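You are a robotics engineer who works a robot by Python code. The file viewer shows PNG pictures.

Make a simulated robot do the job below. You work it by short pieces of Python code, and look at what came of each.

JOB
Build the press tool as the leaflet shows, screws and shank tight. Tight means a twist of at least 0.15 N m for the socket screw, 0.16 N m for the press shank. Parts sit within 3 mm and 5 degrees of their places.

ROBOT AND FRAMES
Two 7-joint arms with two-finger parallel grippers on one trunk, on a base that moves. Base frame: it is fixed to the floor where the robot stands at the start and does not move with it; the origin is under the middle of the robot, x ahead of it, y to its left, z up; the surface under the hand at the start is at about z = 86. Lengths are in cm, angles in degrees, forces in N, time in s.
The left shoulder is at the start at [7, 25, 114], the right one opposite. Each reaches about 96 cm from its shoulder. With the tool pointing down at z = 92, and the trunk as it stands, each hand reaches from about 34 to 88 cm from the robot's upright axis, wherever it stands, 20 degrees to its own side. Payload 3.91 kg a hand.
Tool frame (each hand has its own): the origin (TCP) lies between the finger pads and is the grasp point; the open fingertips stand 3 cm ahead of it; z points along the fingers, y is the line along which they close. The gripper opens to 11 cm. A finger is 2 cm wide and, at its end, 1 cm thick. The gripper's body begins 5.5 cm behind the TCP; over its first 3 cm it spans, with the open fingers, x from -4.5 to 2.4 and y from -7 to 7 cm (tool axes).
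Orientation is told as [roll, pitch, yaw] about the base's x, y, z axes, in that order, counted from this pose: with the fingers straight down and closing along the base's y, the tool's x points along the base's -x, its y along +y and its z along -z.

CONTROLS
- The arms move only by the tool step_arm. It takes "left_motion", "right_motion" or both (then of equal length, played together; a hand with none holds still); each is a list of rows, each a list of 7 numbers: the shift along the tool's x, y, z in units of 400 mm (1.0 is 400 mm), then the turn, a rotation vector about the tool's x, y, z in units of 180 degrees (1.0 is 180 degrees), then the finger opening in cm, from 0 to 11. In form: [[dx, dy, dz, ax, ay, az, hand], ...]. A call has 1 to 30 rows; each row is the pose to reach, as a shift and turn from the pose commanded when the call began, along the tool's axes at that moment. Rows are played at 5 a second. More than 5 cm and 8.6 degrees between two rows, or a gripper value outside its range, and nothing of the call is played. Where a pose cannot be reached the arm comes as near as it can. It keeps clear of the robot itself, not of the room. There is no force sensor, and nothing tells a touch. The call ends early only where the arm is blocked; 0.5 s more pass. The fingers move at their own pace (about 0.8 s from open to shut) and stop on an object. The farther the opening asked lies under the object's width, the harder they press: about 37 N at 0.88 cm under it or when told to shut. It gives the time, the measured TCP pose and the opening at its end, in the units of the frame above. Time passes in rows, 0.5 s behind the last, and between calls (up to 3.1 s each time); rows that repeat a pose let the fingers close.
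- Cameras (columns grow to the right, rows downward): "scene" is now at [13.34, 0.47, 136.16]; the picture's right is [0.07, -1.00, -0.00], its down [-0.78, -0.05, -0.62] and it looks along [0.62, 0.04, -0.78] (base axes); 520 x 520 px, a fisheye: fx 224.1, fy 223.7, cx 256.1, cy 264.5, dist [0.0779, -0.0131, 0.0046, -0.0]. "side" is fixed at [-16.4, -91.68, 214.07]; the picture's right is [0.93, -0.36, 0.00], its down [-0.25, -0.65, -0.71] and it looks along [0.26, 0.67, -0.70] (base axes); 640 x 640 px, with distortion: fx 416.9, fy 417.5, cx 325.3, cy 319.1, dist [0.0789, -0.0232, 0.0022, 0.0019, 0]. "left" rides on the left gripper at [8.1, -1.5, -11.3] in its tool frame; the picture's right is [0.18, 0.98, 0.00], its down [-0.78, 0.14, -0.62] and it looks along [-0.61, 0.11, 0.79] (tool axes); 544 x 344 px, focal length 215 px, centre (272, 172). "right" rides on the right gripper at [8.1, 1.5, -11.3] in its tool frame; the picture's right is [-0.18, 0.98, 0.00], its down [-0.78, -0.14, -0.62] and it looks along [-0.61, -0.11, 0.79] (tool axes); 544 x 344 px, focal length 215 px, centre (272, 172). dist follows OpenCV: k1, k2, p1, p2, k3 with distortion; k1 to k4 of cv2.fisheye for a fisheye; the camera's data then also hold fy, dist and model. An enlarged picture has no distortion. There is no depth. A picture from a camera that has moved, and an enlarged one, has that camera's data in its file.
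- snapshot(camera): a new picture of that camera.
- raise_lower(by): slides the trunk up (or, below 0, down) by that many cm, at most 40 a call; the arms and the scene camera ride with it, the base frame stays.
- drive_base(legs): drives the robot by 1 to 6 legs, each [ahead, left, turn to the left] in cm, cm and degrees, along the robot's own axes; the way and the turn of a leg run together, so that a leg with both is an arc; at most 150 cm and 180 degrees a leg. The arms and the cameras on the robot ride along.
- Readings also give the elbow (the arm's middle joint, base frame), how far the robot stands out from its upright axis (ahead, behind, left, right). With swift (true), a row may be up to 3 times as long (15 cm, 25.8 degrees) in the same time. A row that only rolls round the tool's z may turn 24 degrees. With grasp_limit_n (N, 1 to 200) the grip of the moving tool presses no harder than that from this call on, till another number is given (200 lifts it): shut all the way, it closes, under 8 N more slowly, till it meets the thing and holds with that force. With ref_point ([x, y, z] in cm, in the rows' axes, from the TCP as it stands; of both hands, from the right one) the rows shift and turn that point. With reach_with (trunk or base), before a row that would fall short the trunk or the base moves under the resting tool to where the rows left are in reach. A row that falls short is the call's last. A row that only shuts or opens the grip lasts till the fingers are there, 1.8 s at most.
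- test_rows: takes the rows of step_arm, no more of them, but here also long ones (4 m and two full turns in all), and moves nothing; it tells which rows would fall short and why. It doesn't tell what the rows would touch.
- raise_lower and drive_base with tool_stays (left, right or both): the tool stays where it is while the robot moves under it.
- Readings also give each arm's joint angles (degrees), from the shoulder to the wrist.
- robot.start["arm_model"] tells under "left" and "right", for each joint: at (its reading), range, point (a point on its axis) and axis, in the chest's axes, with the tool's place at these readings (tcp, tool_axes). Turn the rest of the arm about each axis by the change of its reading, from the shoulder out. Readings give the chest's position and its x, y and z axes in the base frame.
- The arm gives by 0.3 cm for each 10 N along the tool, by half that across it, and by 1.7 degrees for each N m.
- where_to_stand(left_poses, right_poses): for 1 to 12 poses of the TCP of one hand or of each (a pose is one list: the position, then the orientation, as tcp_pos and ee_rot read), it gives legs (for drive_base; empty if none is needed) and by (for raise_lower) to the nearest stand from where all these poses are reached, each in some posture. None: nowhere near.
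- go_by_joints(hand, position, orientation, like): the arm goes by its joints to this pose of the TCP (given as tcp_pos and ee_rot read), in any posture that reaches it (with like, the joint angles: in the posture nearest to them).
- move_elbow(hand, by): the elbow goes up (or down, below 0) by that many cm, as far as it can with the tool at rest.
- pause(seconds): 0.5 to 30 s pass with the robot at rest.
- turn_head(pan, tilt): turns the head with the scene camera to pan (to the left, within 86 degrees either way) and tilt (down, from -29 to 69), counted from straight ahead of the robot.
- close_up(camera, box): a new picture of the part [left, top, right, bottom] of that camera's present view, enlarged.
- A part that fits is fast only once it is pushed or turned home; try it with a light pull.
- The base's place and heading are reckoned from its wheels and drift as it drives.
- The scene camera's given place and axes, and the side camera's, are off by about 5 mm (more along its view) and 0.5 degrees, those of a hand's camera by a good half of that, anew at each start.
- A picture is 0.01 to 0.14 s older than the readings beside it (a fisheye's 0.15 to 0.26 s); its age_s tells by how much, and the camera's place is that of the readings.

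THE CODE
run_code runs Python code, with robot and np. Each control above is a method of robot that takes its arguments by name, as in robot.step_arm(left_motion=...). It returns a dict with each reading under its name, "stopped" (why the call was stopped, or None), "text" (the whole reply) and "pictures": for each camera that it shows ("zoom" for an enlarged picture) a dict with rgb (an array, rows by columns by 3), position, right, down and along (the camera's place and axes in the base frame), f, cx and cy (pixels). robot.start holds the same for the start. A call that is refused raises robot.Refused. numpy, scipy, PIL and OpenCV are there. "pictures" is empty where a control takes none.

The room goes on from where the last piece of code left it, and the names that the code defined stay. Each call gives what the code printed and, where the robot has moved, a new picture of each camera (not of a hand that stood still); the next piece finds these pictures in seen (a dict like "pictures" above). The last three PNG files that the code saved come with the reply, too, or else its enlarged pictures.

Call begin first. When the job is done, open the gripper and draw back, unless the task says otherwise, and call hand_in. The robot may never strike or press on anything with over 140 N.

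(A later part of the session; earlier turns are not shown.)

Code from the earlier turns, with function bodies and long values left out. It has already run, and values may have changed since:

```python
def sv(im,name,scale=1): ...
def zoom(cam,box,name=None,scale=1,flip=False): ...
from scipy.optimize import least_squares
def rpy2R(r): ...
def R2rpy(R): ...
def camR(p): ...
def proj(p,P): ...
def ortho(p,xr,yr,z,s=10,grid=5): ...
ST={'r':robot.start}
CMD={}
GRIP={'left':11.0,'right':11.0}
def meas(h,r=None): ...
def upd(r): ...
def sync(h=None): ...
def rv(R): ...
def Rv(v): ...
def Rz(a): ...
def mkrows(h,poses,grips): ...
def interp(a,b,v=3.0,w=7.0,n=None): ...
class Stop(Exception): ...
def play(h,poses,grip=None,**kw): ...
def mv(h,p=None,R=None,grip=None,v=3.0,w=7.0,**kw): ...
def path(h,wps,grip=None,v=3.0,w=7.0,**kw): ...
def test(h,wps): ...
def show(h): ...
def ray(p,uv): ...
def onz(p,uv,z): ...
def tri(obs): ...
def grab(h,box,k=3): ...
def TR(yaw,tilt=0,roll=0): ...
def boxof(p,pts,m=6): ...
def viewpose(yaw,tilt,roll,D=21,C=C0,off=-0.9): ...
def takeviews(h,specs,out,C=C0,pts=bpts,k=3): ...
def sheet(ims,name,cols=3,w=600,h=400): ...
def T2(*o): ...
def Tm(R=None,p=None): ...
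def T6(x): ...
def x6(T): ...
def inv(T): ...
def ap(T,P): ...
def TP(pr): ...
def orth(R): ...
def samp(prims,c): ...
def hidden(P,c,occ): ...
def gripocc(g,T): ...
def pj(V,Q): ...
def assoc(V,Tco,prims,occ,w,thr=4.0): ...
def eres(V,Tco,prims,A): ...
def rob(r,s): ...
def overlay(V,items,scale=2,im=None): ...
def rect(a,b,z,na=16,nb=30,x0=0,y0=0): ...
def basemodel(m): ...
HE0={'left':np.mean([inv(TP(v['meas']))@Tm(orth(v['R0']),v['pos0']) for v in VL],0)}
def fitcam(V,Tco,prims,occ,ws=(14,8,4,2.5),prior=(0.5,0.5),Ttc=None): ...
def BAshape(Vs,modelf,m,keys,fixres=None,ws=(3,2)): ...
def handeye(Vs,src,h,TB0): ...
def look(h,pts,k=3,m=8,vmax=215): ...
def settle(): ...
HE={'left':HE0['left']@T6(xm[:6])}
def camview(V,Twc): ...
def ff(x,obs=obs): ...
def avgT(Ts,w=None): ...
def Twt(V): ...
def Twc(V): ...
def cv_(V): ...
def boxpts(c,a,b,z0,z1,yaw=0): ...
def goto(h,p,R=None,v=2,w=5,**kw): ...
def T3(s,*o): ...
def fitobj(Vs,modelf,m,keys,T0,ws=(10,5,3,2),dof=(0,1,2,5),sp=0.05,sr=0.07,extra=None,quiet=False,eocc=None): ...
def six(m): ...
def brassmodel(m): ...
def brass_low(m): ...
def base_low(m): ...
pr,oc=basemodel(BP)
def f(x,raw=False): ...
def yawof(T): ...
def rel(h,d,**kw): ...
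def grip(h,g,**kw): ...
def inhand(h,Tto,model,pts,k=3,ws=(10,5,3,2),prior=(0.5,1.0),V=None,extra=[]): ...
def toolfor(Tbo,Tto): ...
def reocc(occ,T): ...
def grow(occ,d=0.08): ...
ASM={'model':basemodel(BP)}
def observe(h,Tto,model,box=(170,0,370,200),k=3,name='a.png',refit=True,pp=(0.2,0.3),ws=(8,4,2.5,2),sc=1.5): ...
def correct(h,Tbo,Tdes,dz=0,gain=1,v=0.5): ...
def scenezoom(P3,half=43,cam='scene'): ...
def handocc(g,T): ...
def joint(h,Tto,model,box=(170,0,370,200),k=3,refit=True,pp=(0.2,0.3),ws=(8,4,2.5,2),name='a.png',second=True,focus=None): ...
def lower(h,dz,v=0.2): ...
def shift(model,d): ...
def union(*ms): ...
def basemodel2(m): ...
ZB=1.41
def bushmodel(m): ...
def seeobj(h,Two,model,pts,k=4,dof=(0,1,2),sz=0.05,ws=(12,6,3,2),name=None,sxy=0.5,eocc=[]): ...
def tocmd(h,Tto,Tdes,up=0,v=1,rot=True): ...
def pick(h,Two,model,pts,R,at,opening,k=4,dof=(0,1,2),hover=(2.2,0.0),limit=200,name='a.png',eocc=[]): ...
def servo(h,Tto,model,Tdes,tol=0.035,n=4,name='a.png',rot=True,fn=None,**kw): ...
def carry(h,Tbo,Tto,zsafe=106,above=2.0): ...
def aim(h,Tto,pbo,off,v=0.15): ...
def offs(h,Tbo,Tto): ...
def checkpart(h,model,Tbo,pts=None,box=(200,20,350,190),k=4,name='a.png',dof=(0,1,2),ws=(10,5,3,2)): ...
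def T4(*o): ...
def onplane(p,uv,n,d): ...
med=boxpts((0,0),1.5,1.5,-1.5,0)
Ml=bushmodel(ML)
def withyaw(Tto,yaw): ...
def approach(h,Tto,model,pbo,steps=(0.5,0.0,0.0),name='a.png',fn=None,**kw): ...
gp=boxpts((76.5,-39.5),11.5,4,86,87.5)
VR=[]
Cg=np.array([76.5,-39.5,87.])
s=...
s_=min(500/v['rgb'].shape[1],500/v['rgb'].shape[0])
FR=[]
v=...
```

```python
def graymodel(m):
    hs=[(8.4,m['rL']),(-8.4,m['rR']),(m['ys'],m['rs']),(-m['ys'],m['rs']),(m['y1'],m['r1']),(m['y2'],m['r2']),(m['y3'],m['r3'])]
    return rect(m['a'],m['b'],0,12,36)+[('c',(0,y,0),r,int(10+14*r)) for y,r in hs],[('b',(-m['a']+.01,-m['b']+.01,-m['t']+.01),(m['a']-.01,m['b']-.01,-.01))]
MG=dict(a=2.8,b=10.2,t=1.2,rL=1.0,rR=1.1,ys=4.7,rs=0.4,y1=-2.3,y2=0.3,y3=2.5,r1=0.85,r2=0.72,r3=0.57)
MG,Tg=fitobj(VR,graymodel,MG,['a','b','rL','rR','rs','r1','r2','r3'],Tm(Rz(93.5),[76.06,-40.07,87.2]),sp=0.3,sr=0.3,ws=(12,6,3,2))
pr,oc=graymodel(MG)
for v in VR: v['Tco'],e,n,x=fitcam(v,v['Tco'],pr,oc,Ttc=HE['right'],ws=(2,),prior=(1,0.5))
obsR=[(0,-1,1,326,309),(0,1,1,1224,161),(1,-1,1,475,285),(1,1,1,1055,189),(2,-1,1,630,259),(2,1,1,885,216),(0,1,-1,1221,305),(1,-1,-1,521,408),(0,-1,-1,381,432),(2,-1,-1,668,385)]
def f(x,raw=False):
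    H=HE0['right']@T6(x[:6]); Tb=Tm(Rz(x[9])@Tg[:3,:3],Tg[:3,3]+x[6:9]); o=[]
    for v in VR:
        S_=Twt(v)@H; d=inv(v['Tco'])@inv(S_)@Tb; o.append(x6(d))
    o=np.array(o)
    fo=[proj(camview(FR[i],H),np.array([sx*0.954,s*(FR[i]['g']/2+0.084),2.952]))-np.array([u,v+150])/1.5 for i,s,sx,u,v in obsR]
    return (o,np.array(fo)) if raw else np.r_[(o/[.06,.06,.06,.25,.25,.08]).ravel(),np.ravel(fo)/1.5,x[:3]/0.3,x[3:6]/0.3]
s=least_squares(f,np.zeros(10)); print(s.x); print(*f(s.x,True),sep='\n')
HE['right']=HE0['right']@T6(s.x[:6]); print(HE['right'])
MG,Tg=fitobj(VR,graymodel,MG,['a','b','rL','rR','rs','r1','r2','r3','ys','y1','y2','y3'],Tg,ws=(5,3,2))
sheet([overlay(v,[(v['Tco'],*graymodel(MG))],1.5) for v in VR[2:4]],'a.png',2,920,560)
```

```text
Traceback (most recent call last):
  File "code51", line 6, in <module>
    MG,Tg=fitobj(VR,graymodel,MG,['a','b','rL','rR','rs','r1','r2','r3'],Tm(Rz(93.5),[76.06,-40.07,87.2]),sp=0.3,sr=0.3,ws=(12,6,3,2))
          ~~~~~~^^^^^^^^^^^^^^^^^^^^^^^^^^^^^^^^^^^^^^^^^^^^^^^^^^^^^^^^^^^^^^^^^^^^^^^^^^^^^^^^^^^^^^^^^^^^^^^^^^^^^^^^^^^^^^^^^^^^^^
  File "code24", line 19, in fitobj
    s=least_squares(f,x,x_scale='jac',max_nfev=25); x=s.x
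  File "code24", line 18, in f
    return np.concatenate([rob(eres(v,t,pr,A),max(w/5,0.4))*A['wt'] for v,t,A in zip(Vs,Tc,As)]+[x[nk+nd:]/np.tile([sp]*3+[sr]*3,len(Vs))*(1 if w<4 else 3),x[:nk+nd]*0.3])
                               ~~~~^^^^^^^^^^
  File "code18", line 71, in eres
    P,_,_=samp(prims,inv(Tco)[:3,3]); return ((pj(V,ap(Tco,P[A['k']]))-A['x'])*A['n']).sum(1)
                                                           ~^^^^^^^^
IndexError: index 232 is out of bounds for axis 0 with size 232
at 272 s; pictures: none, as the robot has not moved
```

```python
def graymodel(m):
    hs=[(8.4,m['rL'],24),(-8.4,m['rR'],24),(m['ys'],m['rs'],14),(-m['ys'],m['rs'],14),(m['y1'],m['r1'],20),(m['y2'],m['r2'],20),(m['y3'],m['r3'],18)]
    return rect(m['a'],m['b'],0,12,36)+[('c',(0,y,0),r,n) for y,r,n in hs],[('b',(-m['a']+.01,-m['b']+.01,-m['t']+.01),(m['a']-.01,m['b']-.01,-.01))]
MG,Tg=fitobj(VR,graymodel,MG,['a','b','rL','rR','rs','r1','r2','r3'],Tm(Rz(93.5),[76.06,-40.07,87.2]),sp=0.3,sr=0.3,ws=(12,6,3,2))
pr,oc=graymodel(MG)
for v in VR: v['Tco'],e,n,x=fitcam(v,v['Tco'],pr,oc,Ttc=HE['right'],ws=(2,),prior=(1,0.5))
obsR=[(0,-1,1,326,309),(0,1,1,1224,161),(1,-1,1,475,285),(1,1,1,1055,189),(2,-1,1,630,259),(2,1,1,885,216),(0,1,-1,1221,305),(1,-1,-1,521,408),(0,-1,-1,381,432),(2,-1,-1,668,385)]
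def f(x,raw=False):
    H=HE0['right']@T6(x[:6]); Tb=Tm(Rz(x[9])@Tg[:3,:3],Tg[:3,3]+x[6:9]); o=[]
    for v in VR:
        S_=Twt(v)@H; d=inv(v['Tco'])@inv(S_)@Tb; o.append(x6(d))
    o=np.array(o)
    fo=[proj(camview(FR[i],H),np.array([sx*0.954,s*(FR[i]['g']/2+0.084),2.952]))-np.array([u,v+150])/1.5 for i,s,sx,u,v in obsR]
    return (o,np.array(fo)) if raw else np.r_[(o/[.06,.06,.06,.25,.25,.08]).ravel(),np.ravel(fo)/1.5,x[:3]/0.3,x[3:6]/0.3]
s=least_squares(f,np.zeros(10)); print(s.x); print(*f(s.x,True),sep='\n')
HE['right']=HE0['right']@T6(s.x[:6]); print(HE['right'])
MG,Tg=fitobj(VR,graymodel,MG,['a','b','rL','rR','rs','r1','r2','r3','ys','y1','y2','y3'],Tg,ws=(5,3,2))
sheet([overlay(v,[(v['Tco'],*graymodel(MG))],1.5) for v in VR[2:4]],'a.png',2,920,560)
```

```text
med 0.17 n [191, 230, 230, 230, 230, 218, 203, 230] pose [ 76.004 -39.988  87.345   0.      0.     93.511] {'a': 2.788, 'b': 10.202, 'rL': 0.965, 'rR': 1.079, 'rs': 0.396, 'r1': 0.88, 'r2': 0.725, 'r3': 0.572}
[-0.083 -0.313 -0.137  0.216 -0.187  0.054 -0.027  0.297 -0.083 -0.122]
[[ 0.045 -0.02   0.008  0.333  0.055 -0.066]
 [ 0.023  0.002 -0.085  0.213 -0.054 -0.071]
 [-0.07   0.014 -0.028 -0.115  0.004  0.026]
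 [-0.017  0.053 -0.038  0.01   0.163  0.021]
 [-0.02  -0.037  0.136  0.128  0.193 -0.052]
 [-0.035  0.042  0.01  -0.302 -0.005  0.014]
 [ 0.038 -0.044  0.027 -0.046  0.01   0.058]
 [ 0.037 -0.01  -0.031 -0.059  0.037  0.07 ]]
[[-0.877  0.489]
 [ 1.422  0.669]
 [ 0.7   -0.048]
 [-0.997  0.863]
 [ 0.617  0.364]
 [ 1.146  1.085]
 [-0.115 -2.547]
 [-0.081 -0.255]
 [-1.429 -1.858]
 [-1.385  0.374]]
[[ -0.181  -0.778  -0.602   8.303]
 [  0.983  -0.142  -0.113   1.45 ]
 [  0.003  -0.612   0.791 -11.155]
 [  0.      0.      0.      1.   ]]
med 0.22 n [191, 230, 220, 113, 230, 217, 203, 230] pose [ 75.979 -39.732  87.22    0.      0.     93.375] {'a': 2.789, 'b': 10.225, 'rL': 0.961, 'rR': 1.067, 'rs': 0.392, 'r1': 0.874, 'r2': 0.722, 'r3': 0.569, 'ys': 4.709, 'y1': -2.3, 'y2': 0.303, 'y3': 2.505}
at 272 s; pictures: a.png
```

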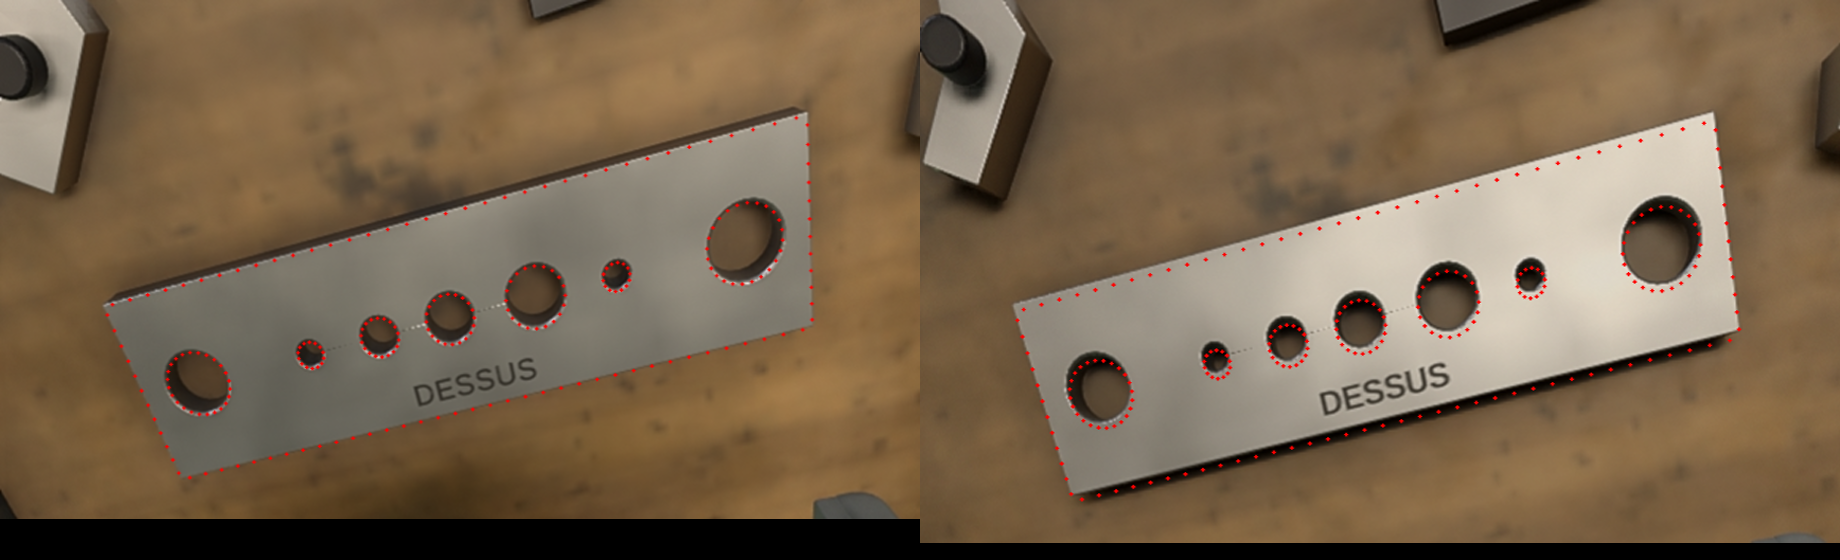

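```python
MG.update(a=2.8,b=10.2,ys=4.7,y1=-2.3,y2=0.3,y3=2.5)
MG,Tg=fitobj(VR,graymodel,MG,['a','b','rL','rR','rs','r1','r2','r3'],Tm(Rz(93.39),[75.98,-39.69,87.26]),ws=(8,5,3,2))
goto('right',[64,-74,108],TR(-90)); settle(); show('right')
bp=boxpts((61.5,-76),5,5,86,88)
U1=look('right',bp,4)
goto('right',[63,-76,104],TR(-20)); settle(); show('right')
U2=look('right',bp,4)
sv(U1['rgb'],'a.png',1.5); sv(U2['rgb'],'b.png',1.5)
```

```text
med 0.19 n [191, 230, 230, 230, 230, 218, 203, 230] pose [ 75.978 -39.689  87.273   0.      0.     93.377] {'a': 2.787, 'b': 10.205, 'rL': 0.965, 'rR': 1.079, 'rs': 0.396, 'r1': 0.88, 'r2': 0.725, 'r3': 0.572}
right t 277.7 p [ 64.   -74.19 107.96] rpy [-0.1, 0.1, -90.0] g 3.0 | m-c [ 0.   -0.19 -0.04] [0.1 0.1 0. ] | q [89.7, 61.8, -88.1, 79.5, -90.5, 91.5, -72.3] el [27.45, -83.28, 125.98] chest [0.3, -24.31, 126.21]
right t 281.4 p [ 62.84 -76.01 104.06] rpy [-0.2, -0.1, -20.3] g 3.0 | m-c [-0.16 -0.01  0.06] [-0.22 -0.02 -0.3 ] | q [85.9, 64.0, -88.6, 79.9, -91.6, 87.2, -143.8] el [26.41, -84.38, 125.0] chest [0.44, -24.22, 126.44]
at 281 s; pictures: scene, right, side, a.png, b.png
```

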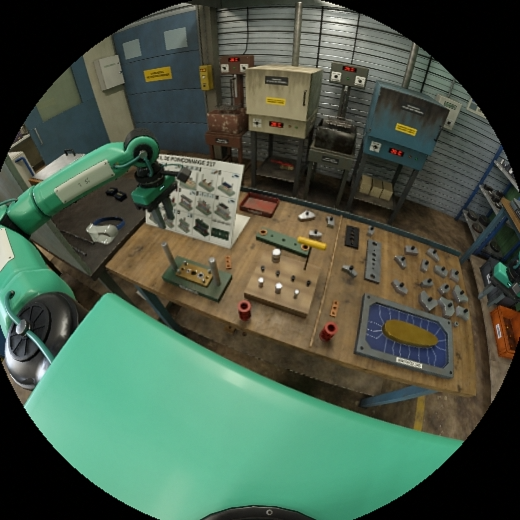

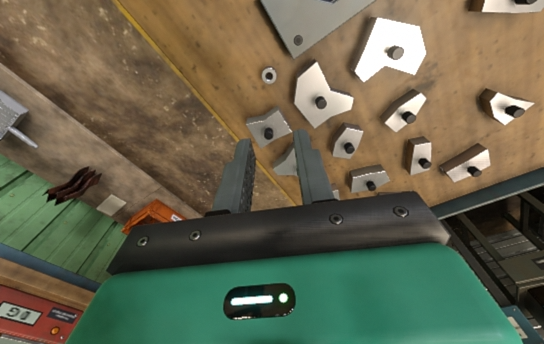

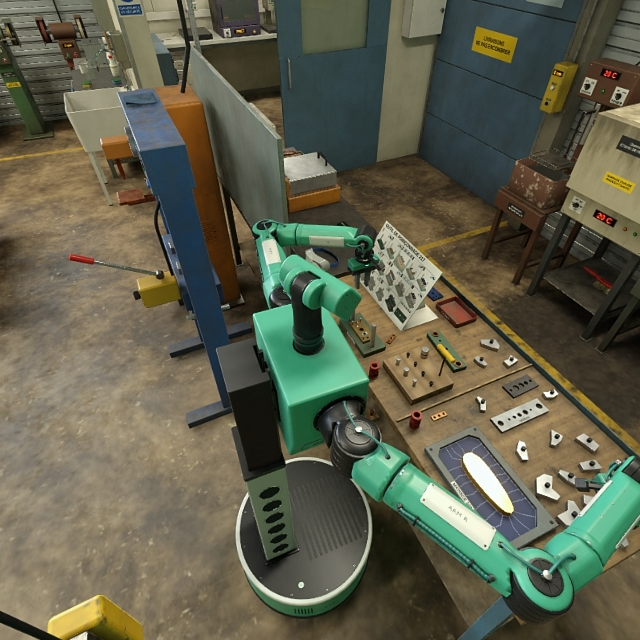

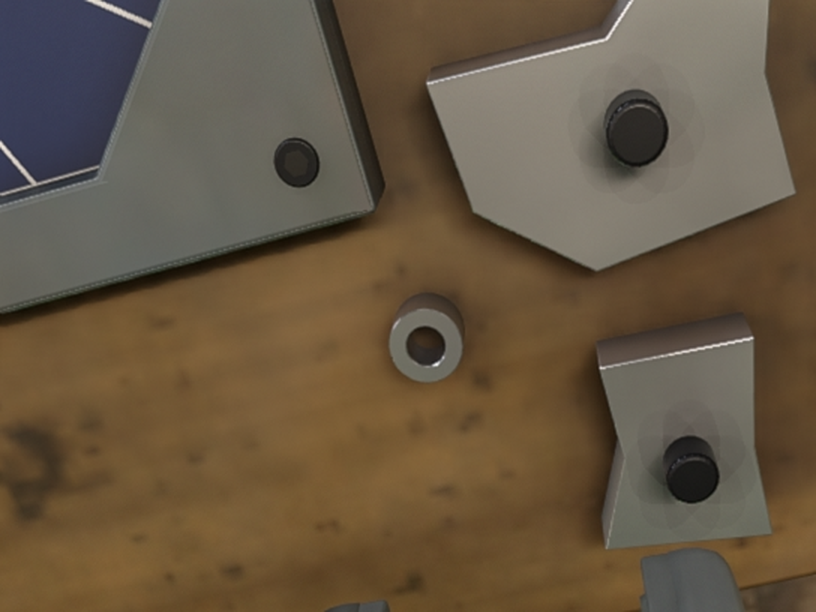

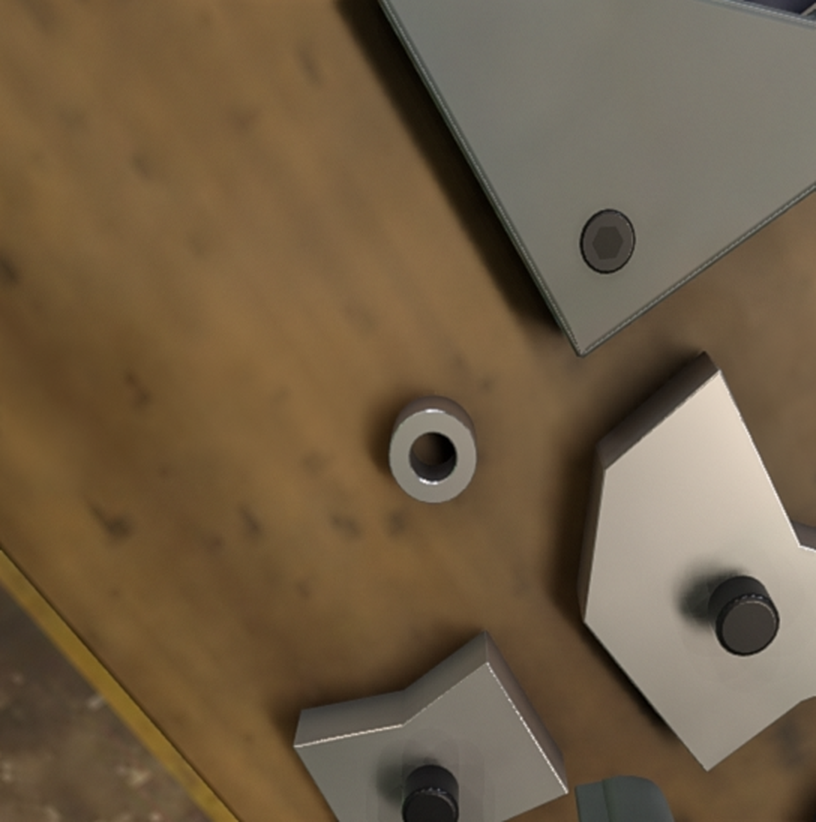

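```python
X,e=T3(1.5,(U1,426,347),(U2,433,456)); print(X,e)
MM,Tmid=fitobj([U1,U2],bushmodel,dict(r=0.895,rt=0.89,ri=0.48,t=1.35),['r','rt','ri'],Tm(p=X),dof=(0,1,2),ws=(8,4,2.5))
Mm=bushmodel(MM)
goto('right',X+[0,0,12],TR(-90))
Tto,Tdes=pick('right',Tmid,Mm,med,TR(-90),[0,0,2.1],3.0,k=6)
```

```text
[ 61.24  -75.778  87.251] [0.048 0.048]
med 0.13 n [72, 72] pose [ 61.247 -75.771  87.248   0.      0.      0.   ] {'r': 0.883, 'rt': 0.893, 'ri': 0.472}
see: med 0.38 n 71 shift [0.002 0.028 0.095]
 in tool [0.011 0.256 4.412]
see: med 0.32 n 71 shift [-0.015  0.059  0.091]
 in tool [ 0.042 -0.152  1.985] turn [ 0.105 -0.114  0.099]
right t 288.2 p [ 61.44 -75.8   89.4 ] rpy [0.1, 0.1, -89.9] g 3.0 | m-c [-0.063 -0.039  0.163] [ 0.1 -0.1  0.1] | q [71.8, 61.8, -90.3, 76.8, -94.7, 71.9, -74.3] el [26.64, -83.74, 119.86] chest [0.4, -24.3, 126.34]
at 288 s; pictures: scene, right, side, a.png
```

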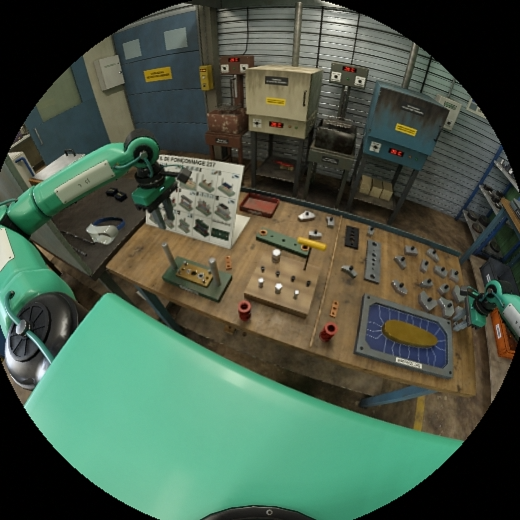

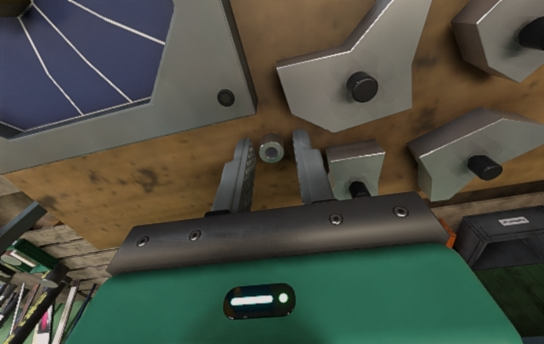

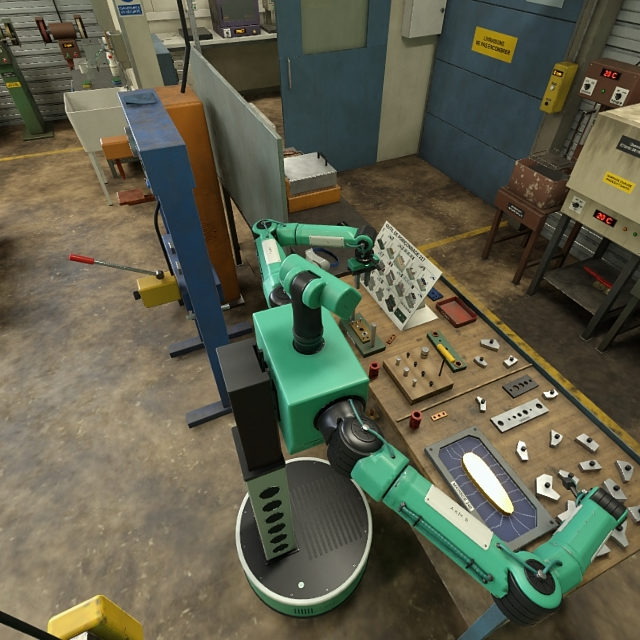

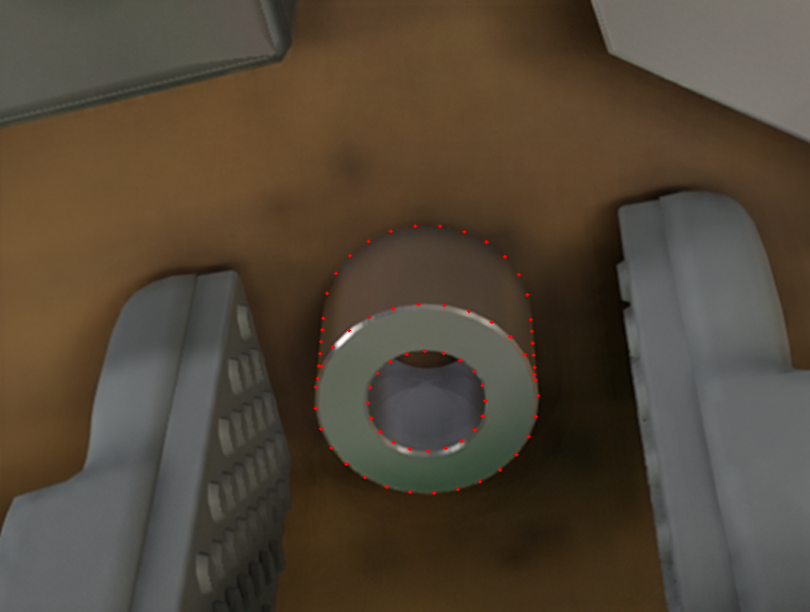

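```python
rel('right',[-0.1,0,0],v=0.3)
print(grip('right',0)); zg=(meas('right')[0][2]+CMD['right'][0][2])/2; zc=CMD['right'][0][2]
rel('right',[0,0,4],v=1); 
goto('right',[60,-70,104]); goto('right',[40,-42,104]); show('right')
goto('right',[38.5,-17.5,104],TR(-135)); show('right')
goto('right',[38.5,-17.5,zc+2],v=1.5); settle(); show('right')
V=grab('right',(180,40,360,190),3); sv(V['rgb'],'a.png',1.5)
```

```text
1.66
right t 297.5 p [ 40.02 -41.87 104.08] rpy [0.1, 0.0, -89.9] g 1.64 | m-c [0.02 0.13 0.08] [ 0.  -0.1  0.1] | q [85.2, 50.1, -90.1, 134.5, -94.9, 89.3, -5.6] el [33.84, -78.84, 123.88] chest [0.35, -24.14, 126.06]
right t 300.7 p [ 38.49 -17.42 104.06] rpy [-0.2, 0.1, -134.8] g 1.64 | m-c [-0.01  0.08  0.06] [0.21 0.07 0.2 ] | q [83.1, 9.4, -88.8, 115.7, -96.3, 92.8, 61.0] el [46.64, -53.59, 121.34] chest [0.23, -24.03, 126.12]
right t 303.5 p [ 38.37 -17.29  91.35] rpy [-0.1, 0.0, -134.7] g 1.64 | m-c [-0.13   0.21   0.113] [0.07 0.07 0.3 ] | q [73.3, 9.5, -99.5, 110.7, -110.0, 84.6, 58.5] el [45.09, -53.99, 114.71] chest [0.23, -24.0, 126.12]
at 303 s; pictures: scene, right, side, a.png
```

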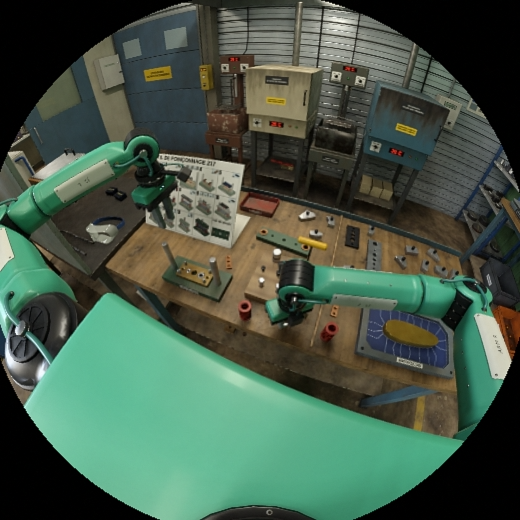

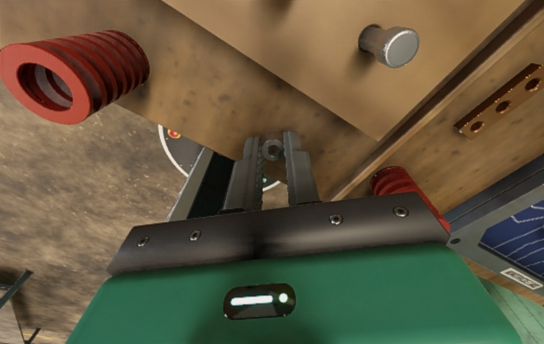

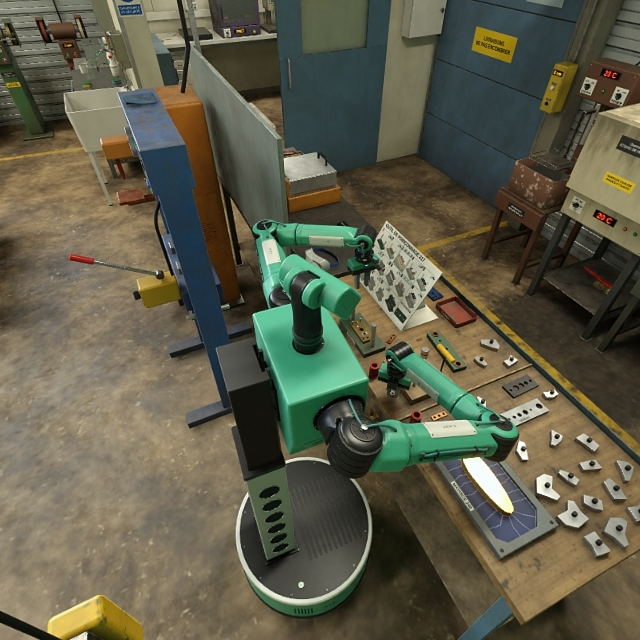

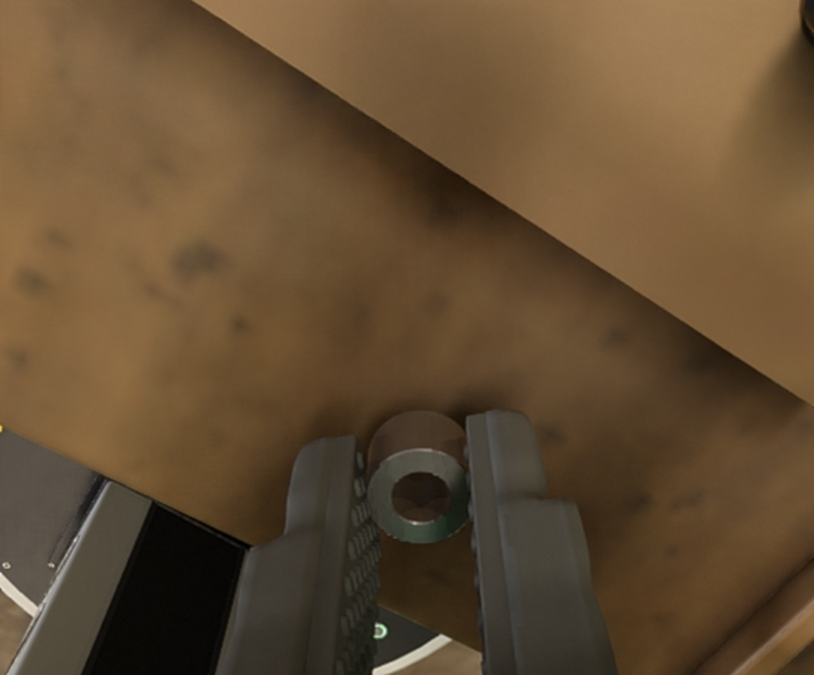

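```python
lower('right',2.05,v=0.4)
print(grip('right',3.0)); 
rel('right',[0,0,3],v=1); goto('right',[38.5,-17.5,108]); goto('right',[50,-50,112],TR(-90)); show('right')
goto('left',[40,-5,110],TR(93)); goto('left',[38.4,-18,99],TR(93)); settle(); show('left')
Tmid=Tm(p=[38.4,-17.35,87.37])
Tto=seeobj('left',Tmid,Mm,boxpts((0,0),2,2,-1.5,0),6,ws=(25,12,6,3,2),name='b.png'); U1=ST['V']; Tmid=Twt(U1)@Tto
goto('left',[38.4,-17.3,95],TR(140)); settle()
Tto=seeobj('left',Tmid,Mm,med,6); U2=ST['V']
MM,Tmid=fitobj([U1,U2],bushmodel,MM,['r','rt','ri','t'],Tm(p=Tmid[:3,3]),dof=(0,1,2),ws=(8,4,2.5))
```

```text
m-c [-0.11  -0.09   0.393] g 1.64
2.95
right t 313.9 p [ 49.79 -50.18 111.77] rpy [0.0, 0.1, -89.7] g 2.95 | m-c [-0.21 -0.18 -0.23] [0.1 0.  0.3] | q [87.4, 56.9, -79.1, 118.8, -87.0, 98.1, -28.2] el [30.59, -81.84, 125.56] chest [0.24, -24.24, 125.98]
left t 320.3 p [ 38.54 -17.91  99.17] rpy [0.2, -0.1, 93.2] g 2.86 | m-c [0.14 0.09 0.17] [0.09 0.21 0.2 ] | q [79.8, 29.7, -94.2, 128.2, -102.7, 88.4, 12.1] el [41.94, 18.84, 120.05] chest [0.46, -24.3, 126.24]
see: med 0.53 n 72 shift [ 0.121 -0.114 -0.004]
see: med 0.44 n 70 shift [-0.071 -0.051  0.012]
med 0.18 n [72, 71] pose [ 38.546 -17.567  87.649   0.      0.      0.   ] {'r': 0.881, 'rt': 0.877, 'ri': 0.475, 't': 1.304}
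at 323 s; pictures: scene, right, left, side, b.png
```

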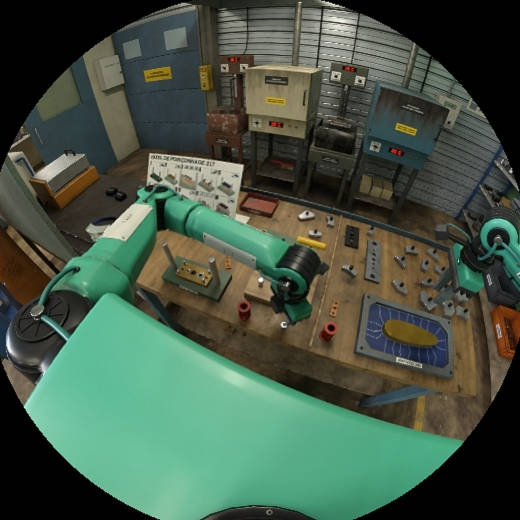

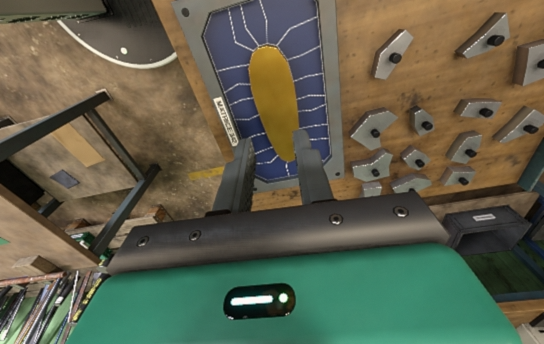

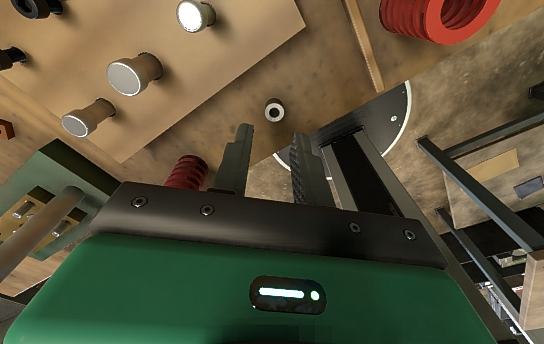

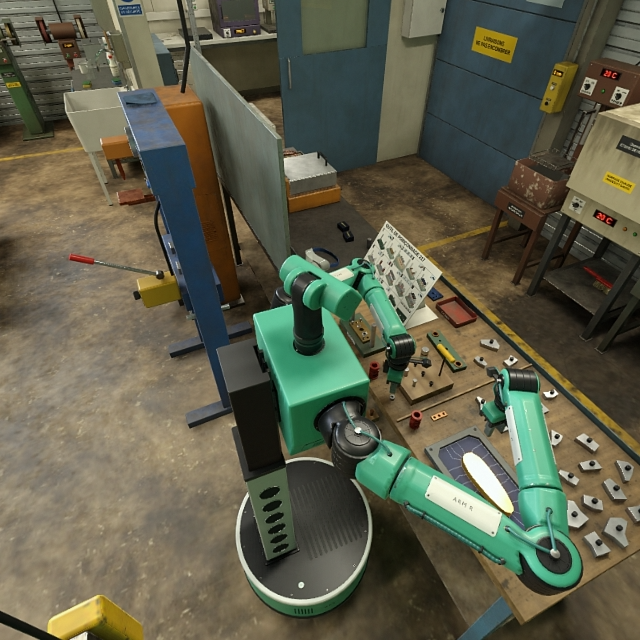

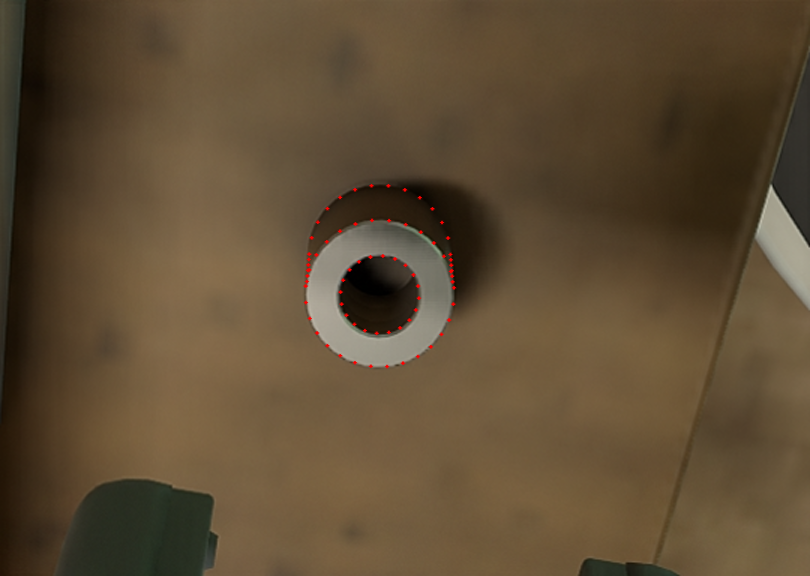

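```python
MM=dict(r=0.894,rt=0.889,ri=0.482,t=1.35); Mm=bushmodel(MM)
Tto,Tdes=pick('left',Tm(p=[38.5,-17.47,87.39]),Mm,med,TR(100),[0,0,2.33],3.0,k=6,name=None)
if abs(Tto[1,3])>0.12 or abs(Tto[2,3]-2.33)>0.15:
    tocmd('left',Tto,Tdes,0,v=0.3,rot=False); Tto=seeobj('left',Tm(p=[38.5,-17.47,87.39]),Mm,med,6); print(Tto[:3,3])
print(grip('left',0)); Tto[1,3]=0
rel('left',[0,0,3],v=1); settle()
Tto,V=inhand('left',Tto,Mm,med,k=6,prior=(0.1,0.3),ws=(6,3,2)); print(Tto[:3,3],rv(Tto[:3,:3]@Tdes[:3,:3].T))
sv(overlay(V,[(V['Tcp'],*Mm)],1.5),'b.png')
Tto=withyaw(Tto,100)
Td=Tm(p=[0,0.3,ZB+1.38+0.2])
carry('left',Td,Tto,zsafe=107,above=1.0)
kwb=dict(box=(205,40,340,190),k=4,pp=(0.03,0.1))
Tbo,Tto,o=approach('left',Tto,Mm,Td[:3,3],(0.4,0.0),**kwb); print(o)
```

```text
see: med 0.43 n 72 shift [ 0.042 -0.016 -0.032]
 in tool [ 0.023 -0.053  4.622]
see: med 0.62 n 72 shift [-0.036  0.02   0.016]
 in tool [0.013 0.111 2.43 ] turn [0.003 0.177 0.065]
left t 327.3 p [ 38.6  -17.45  89.89] rpy [0.0, -0.2, 100.0] g 3.06 | m-c [0.044 0.034 0.262] [0.2  0.03 0.  ] | q [72.9, 29.8, -102.0, 123.5, -114.1, 81.8, 17.1] el [40.77, 18.79, 115.07] chest [0.44, -24.35, 126.06]
1.62
in hand: med 0.27 n 43 change [ 0.004  0.016 -0.049  0.07  -0.074  0.014]
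[-0.002 -0.006  2.479] [0.088 0.122 0.051]
left t 339.0 p [41.39 15.08 94.93] rpy [0.1, -0.2, 100.0] g 1.62 | m-c [ 0.03  -0.06   0.002] [0.07 0.03 0.  ] | q [69.2, 79.9, -89.3, 125.1, -104.8, 76.1, -33.0] el [15.31, 39.9, 123.7] chest [0.28, -24.09, 126.6]
part 0.23/45 base 0.36/218 slip [ 0.002  0.002 -0.003  0.003 -0.007 -0.001] | in base [ 0.002  0.274  3.951  0.086 -0.006  0.016] | vis-cmd [ 0.002 -0.031 -0.036]
part 0.30/46 base 0.31/228 slip [-0.001 -0.001  0.001  0.002  0.001  0.001] | in base [ 0.034  0.278  3.466  0.041 -0.053 -0.011] | vis-cmd [ 0.035 -0.048  0.038]
part 0.31/45 base 0.38/221 slip [ 0.    -0.001  0.001  0.003 -0.002  0.001] | in base [-0.043  0.239  3.113  0.075 -0.019  0.03 ] | vis-cmd [-0.015 -0.105  0.136]
[ 0.005 -0.071  0.074]
at 341 s; pictures: scene, left, side, b.png, a.png
```

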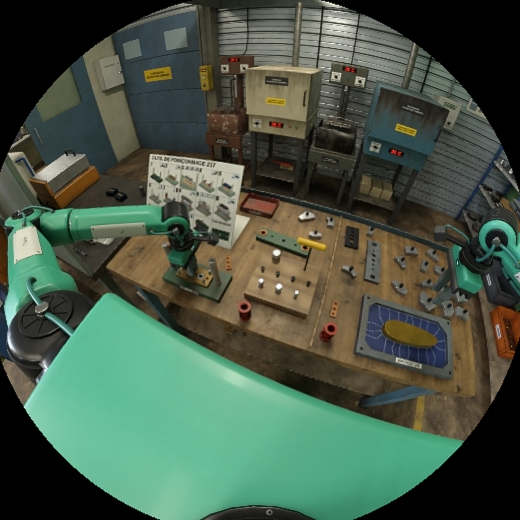

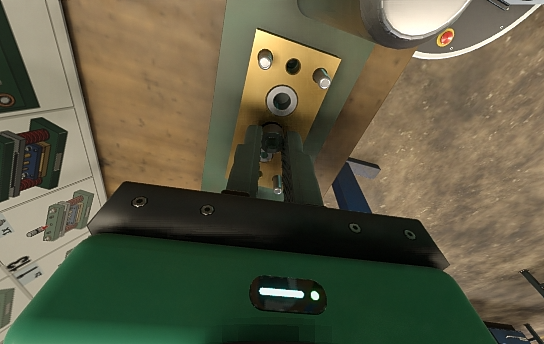

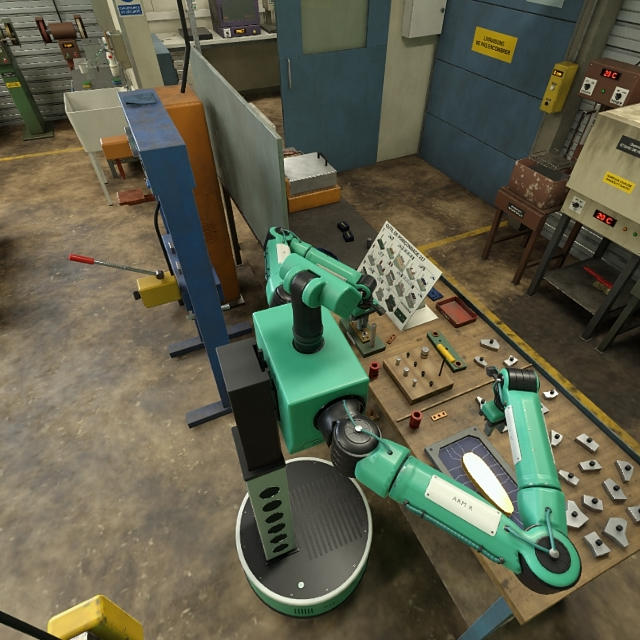

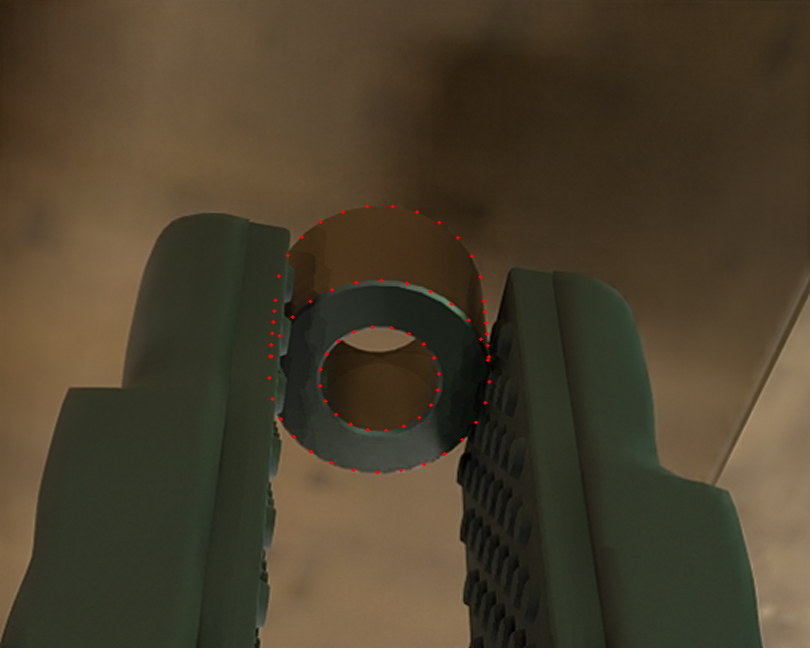

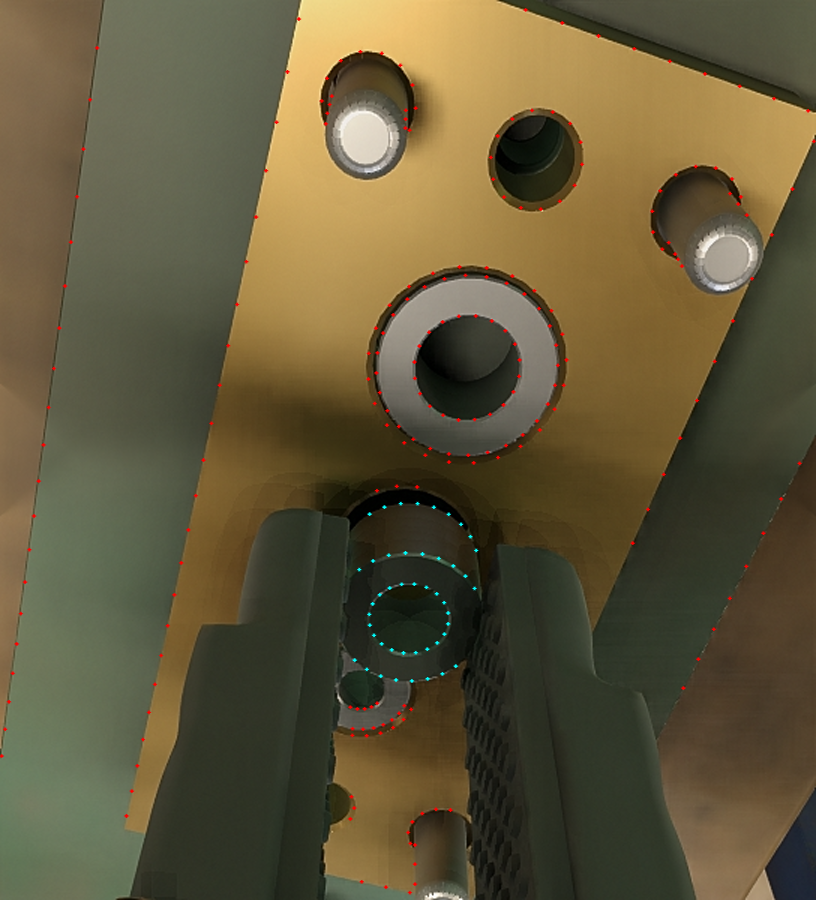

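```python
o=np.array([0.01,-0.09,0.1])
aim('left',Tto,[0,0.3,2.2],o)
kwb['pp']=(0.1,0.5)
z0=Tto[2,3]; Tbo,Tto=observe('left',Tto,Mm,name='b.png',**kwb); print(offs('left',Tbo,Tto))
if Tbo[2,3]<2.4 and abs(Tto[2,3]-z0)<0.1:
    print(grip('left',2.5)); rel('left',[0,0,2.5],v=0.7); settle()
    checkpart('left',Mm,Tm(p=[0,0.3,ZB]))
```

```text
part 0.48/37 base 0.44/222 slip [-0.023  0.073 -0.067 -0.034  0.006 -0.007] | in base [-0.017  0.392  2.138  0.122  0.019  0.055] | vis-cmd [ 0.016 -0.077  0.105]
[ 0.014 -0.071  0.105]
2.51
base 0.40/308 part 0.43/48 in base [0.015 0.263 1.469 0.    0.    0.   ]
at 346 s; pictures: scene, left, side, b.png, a.png
```

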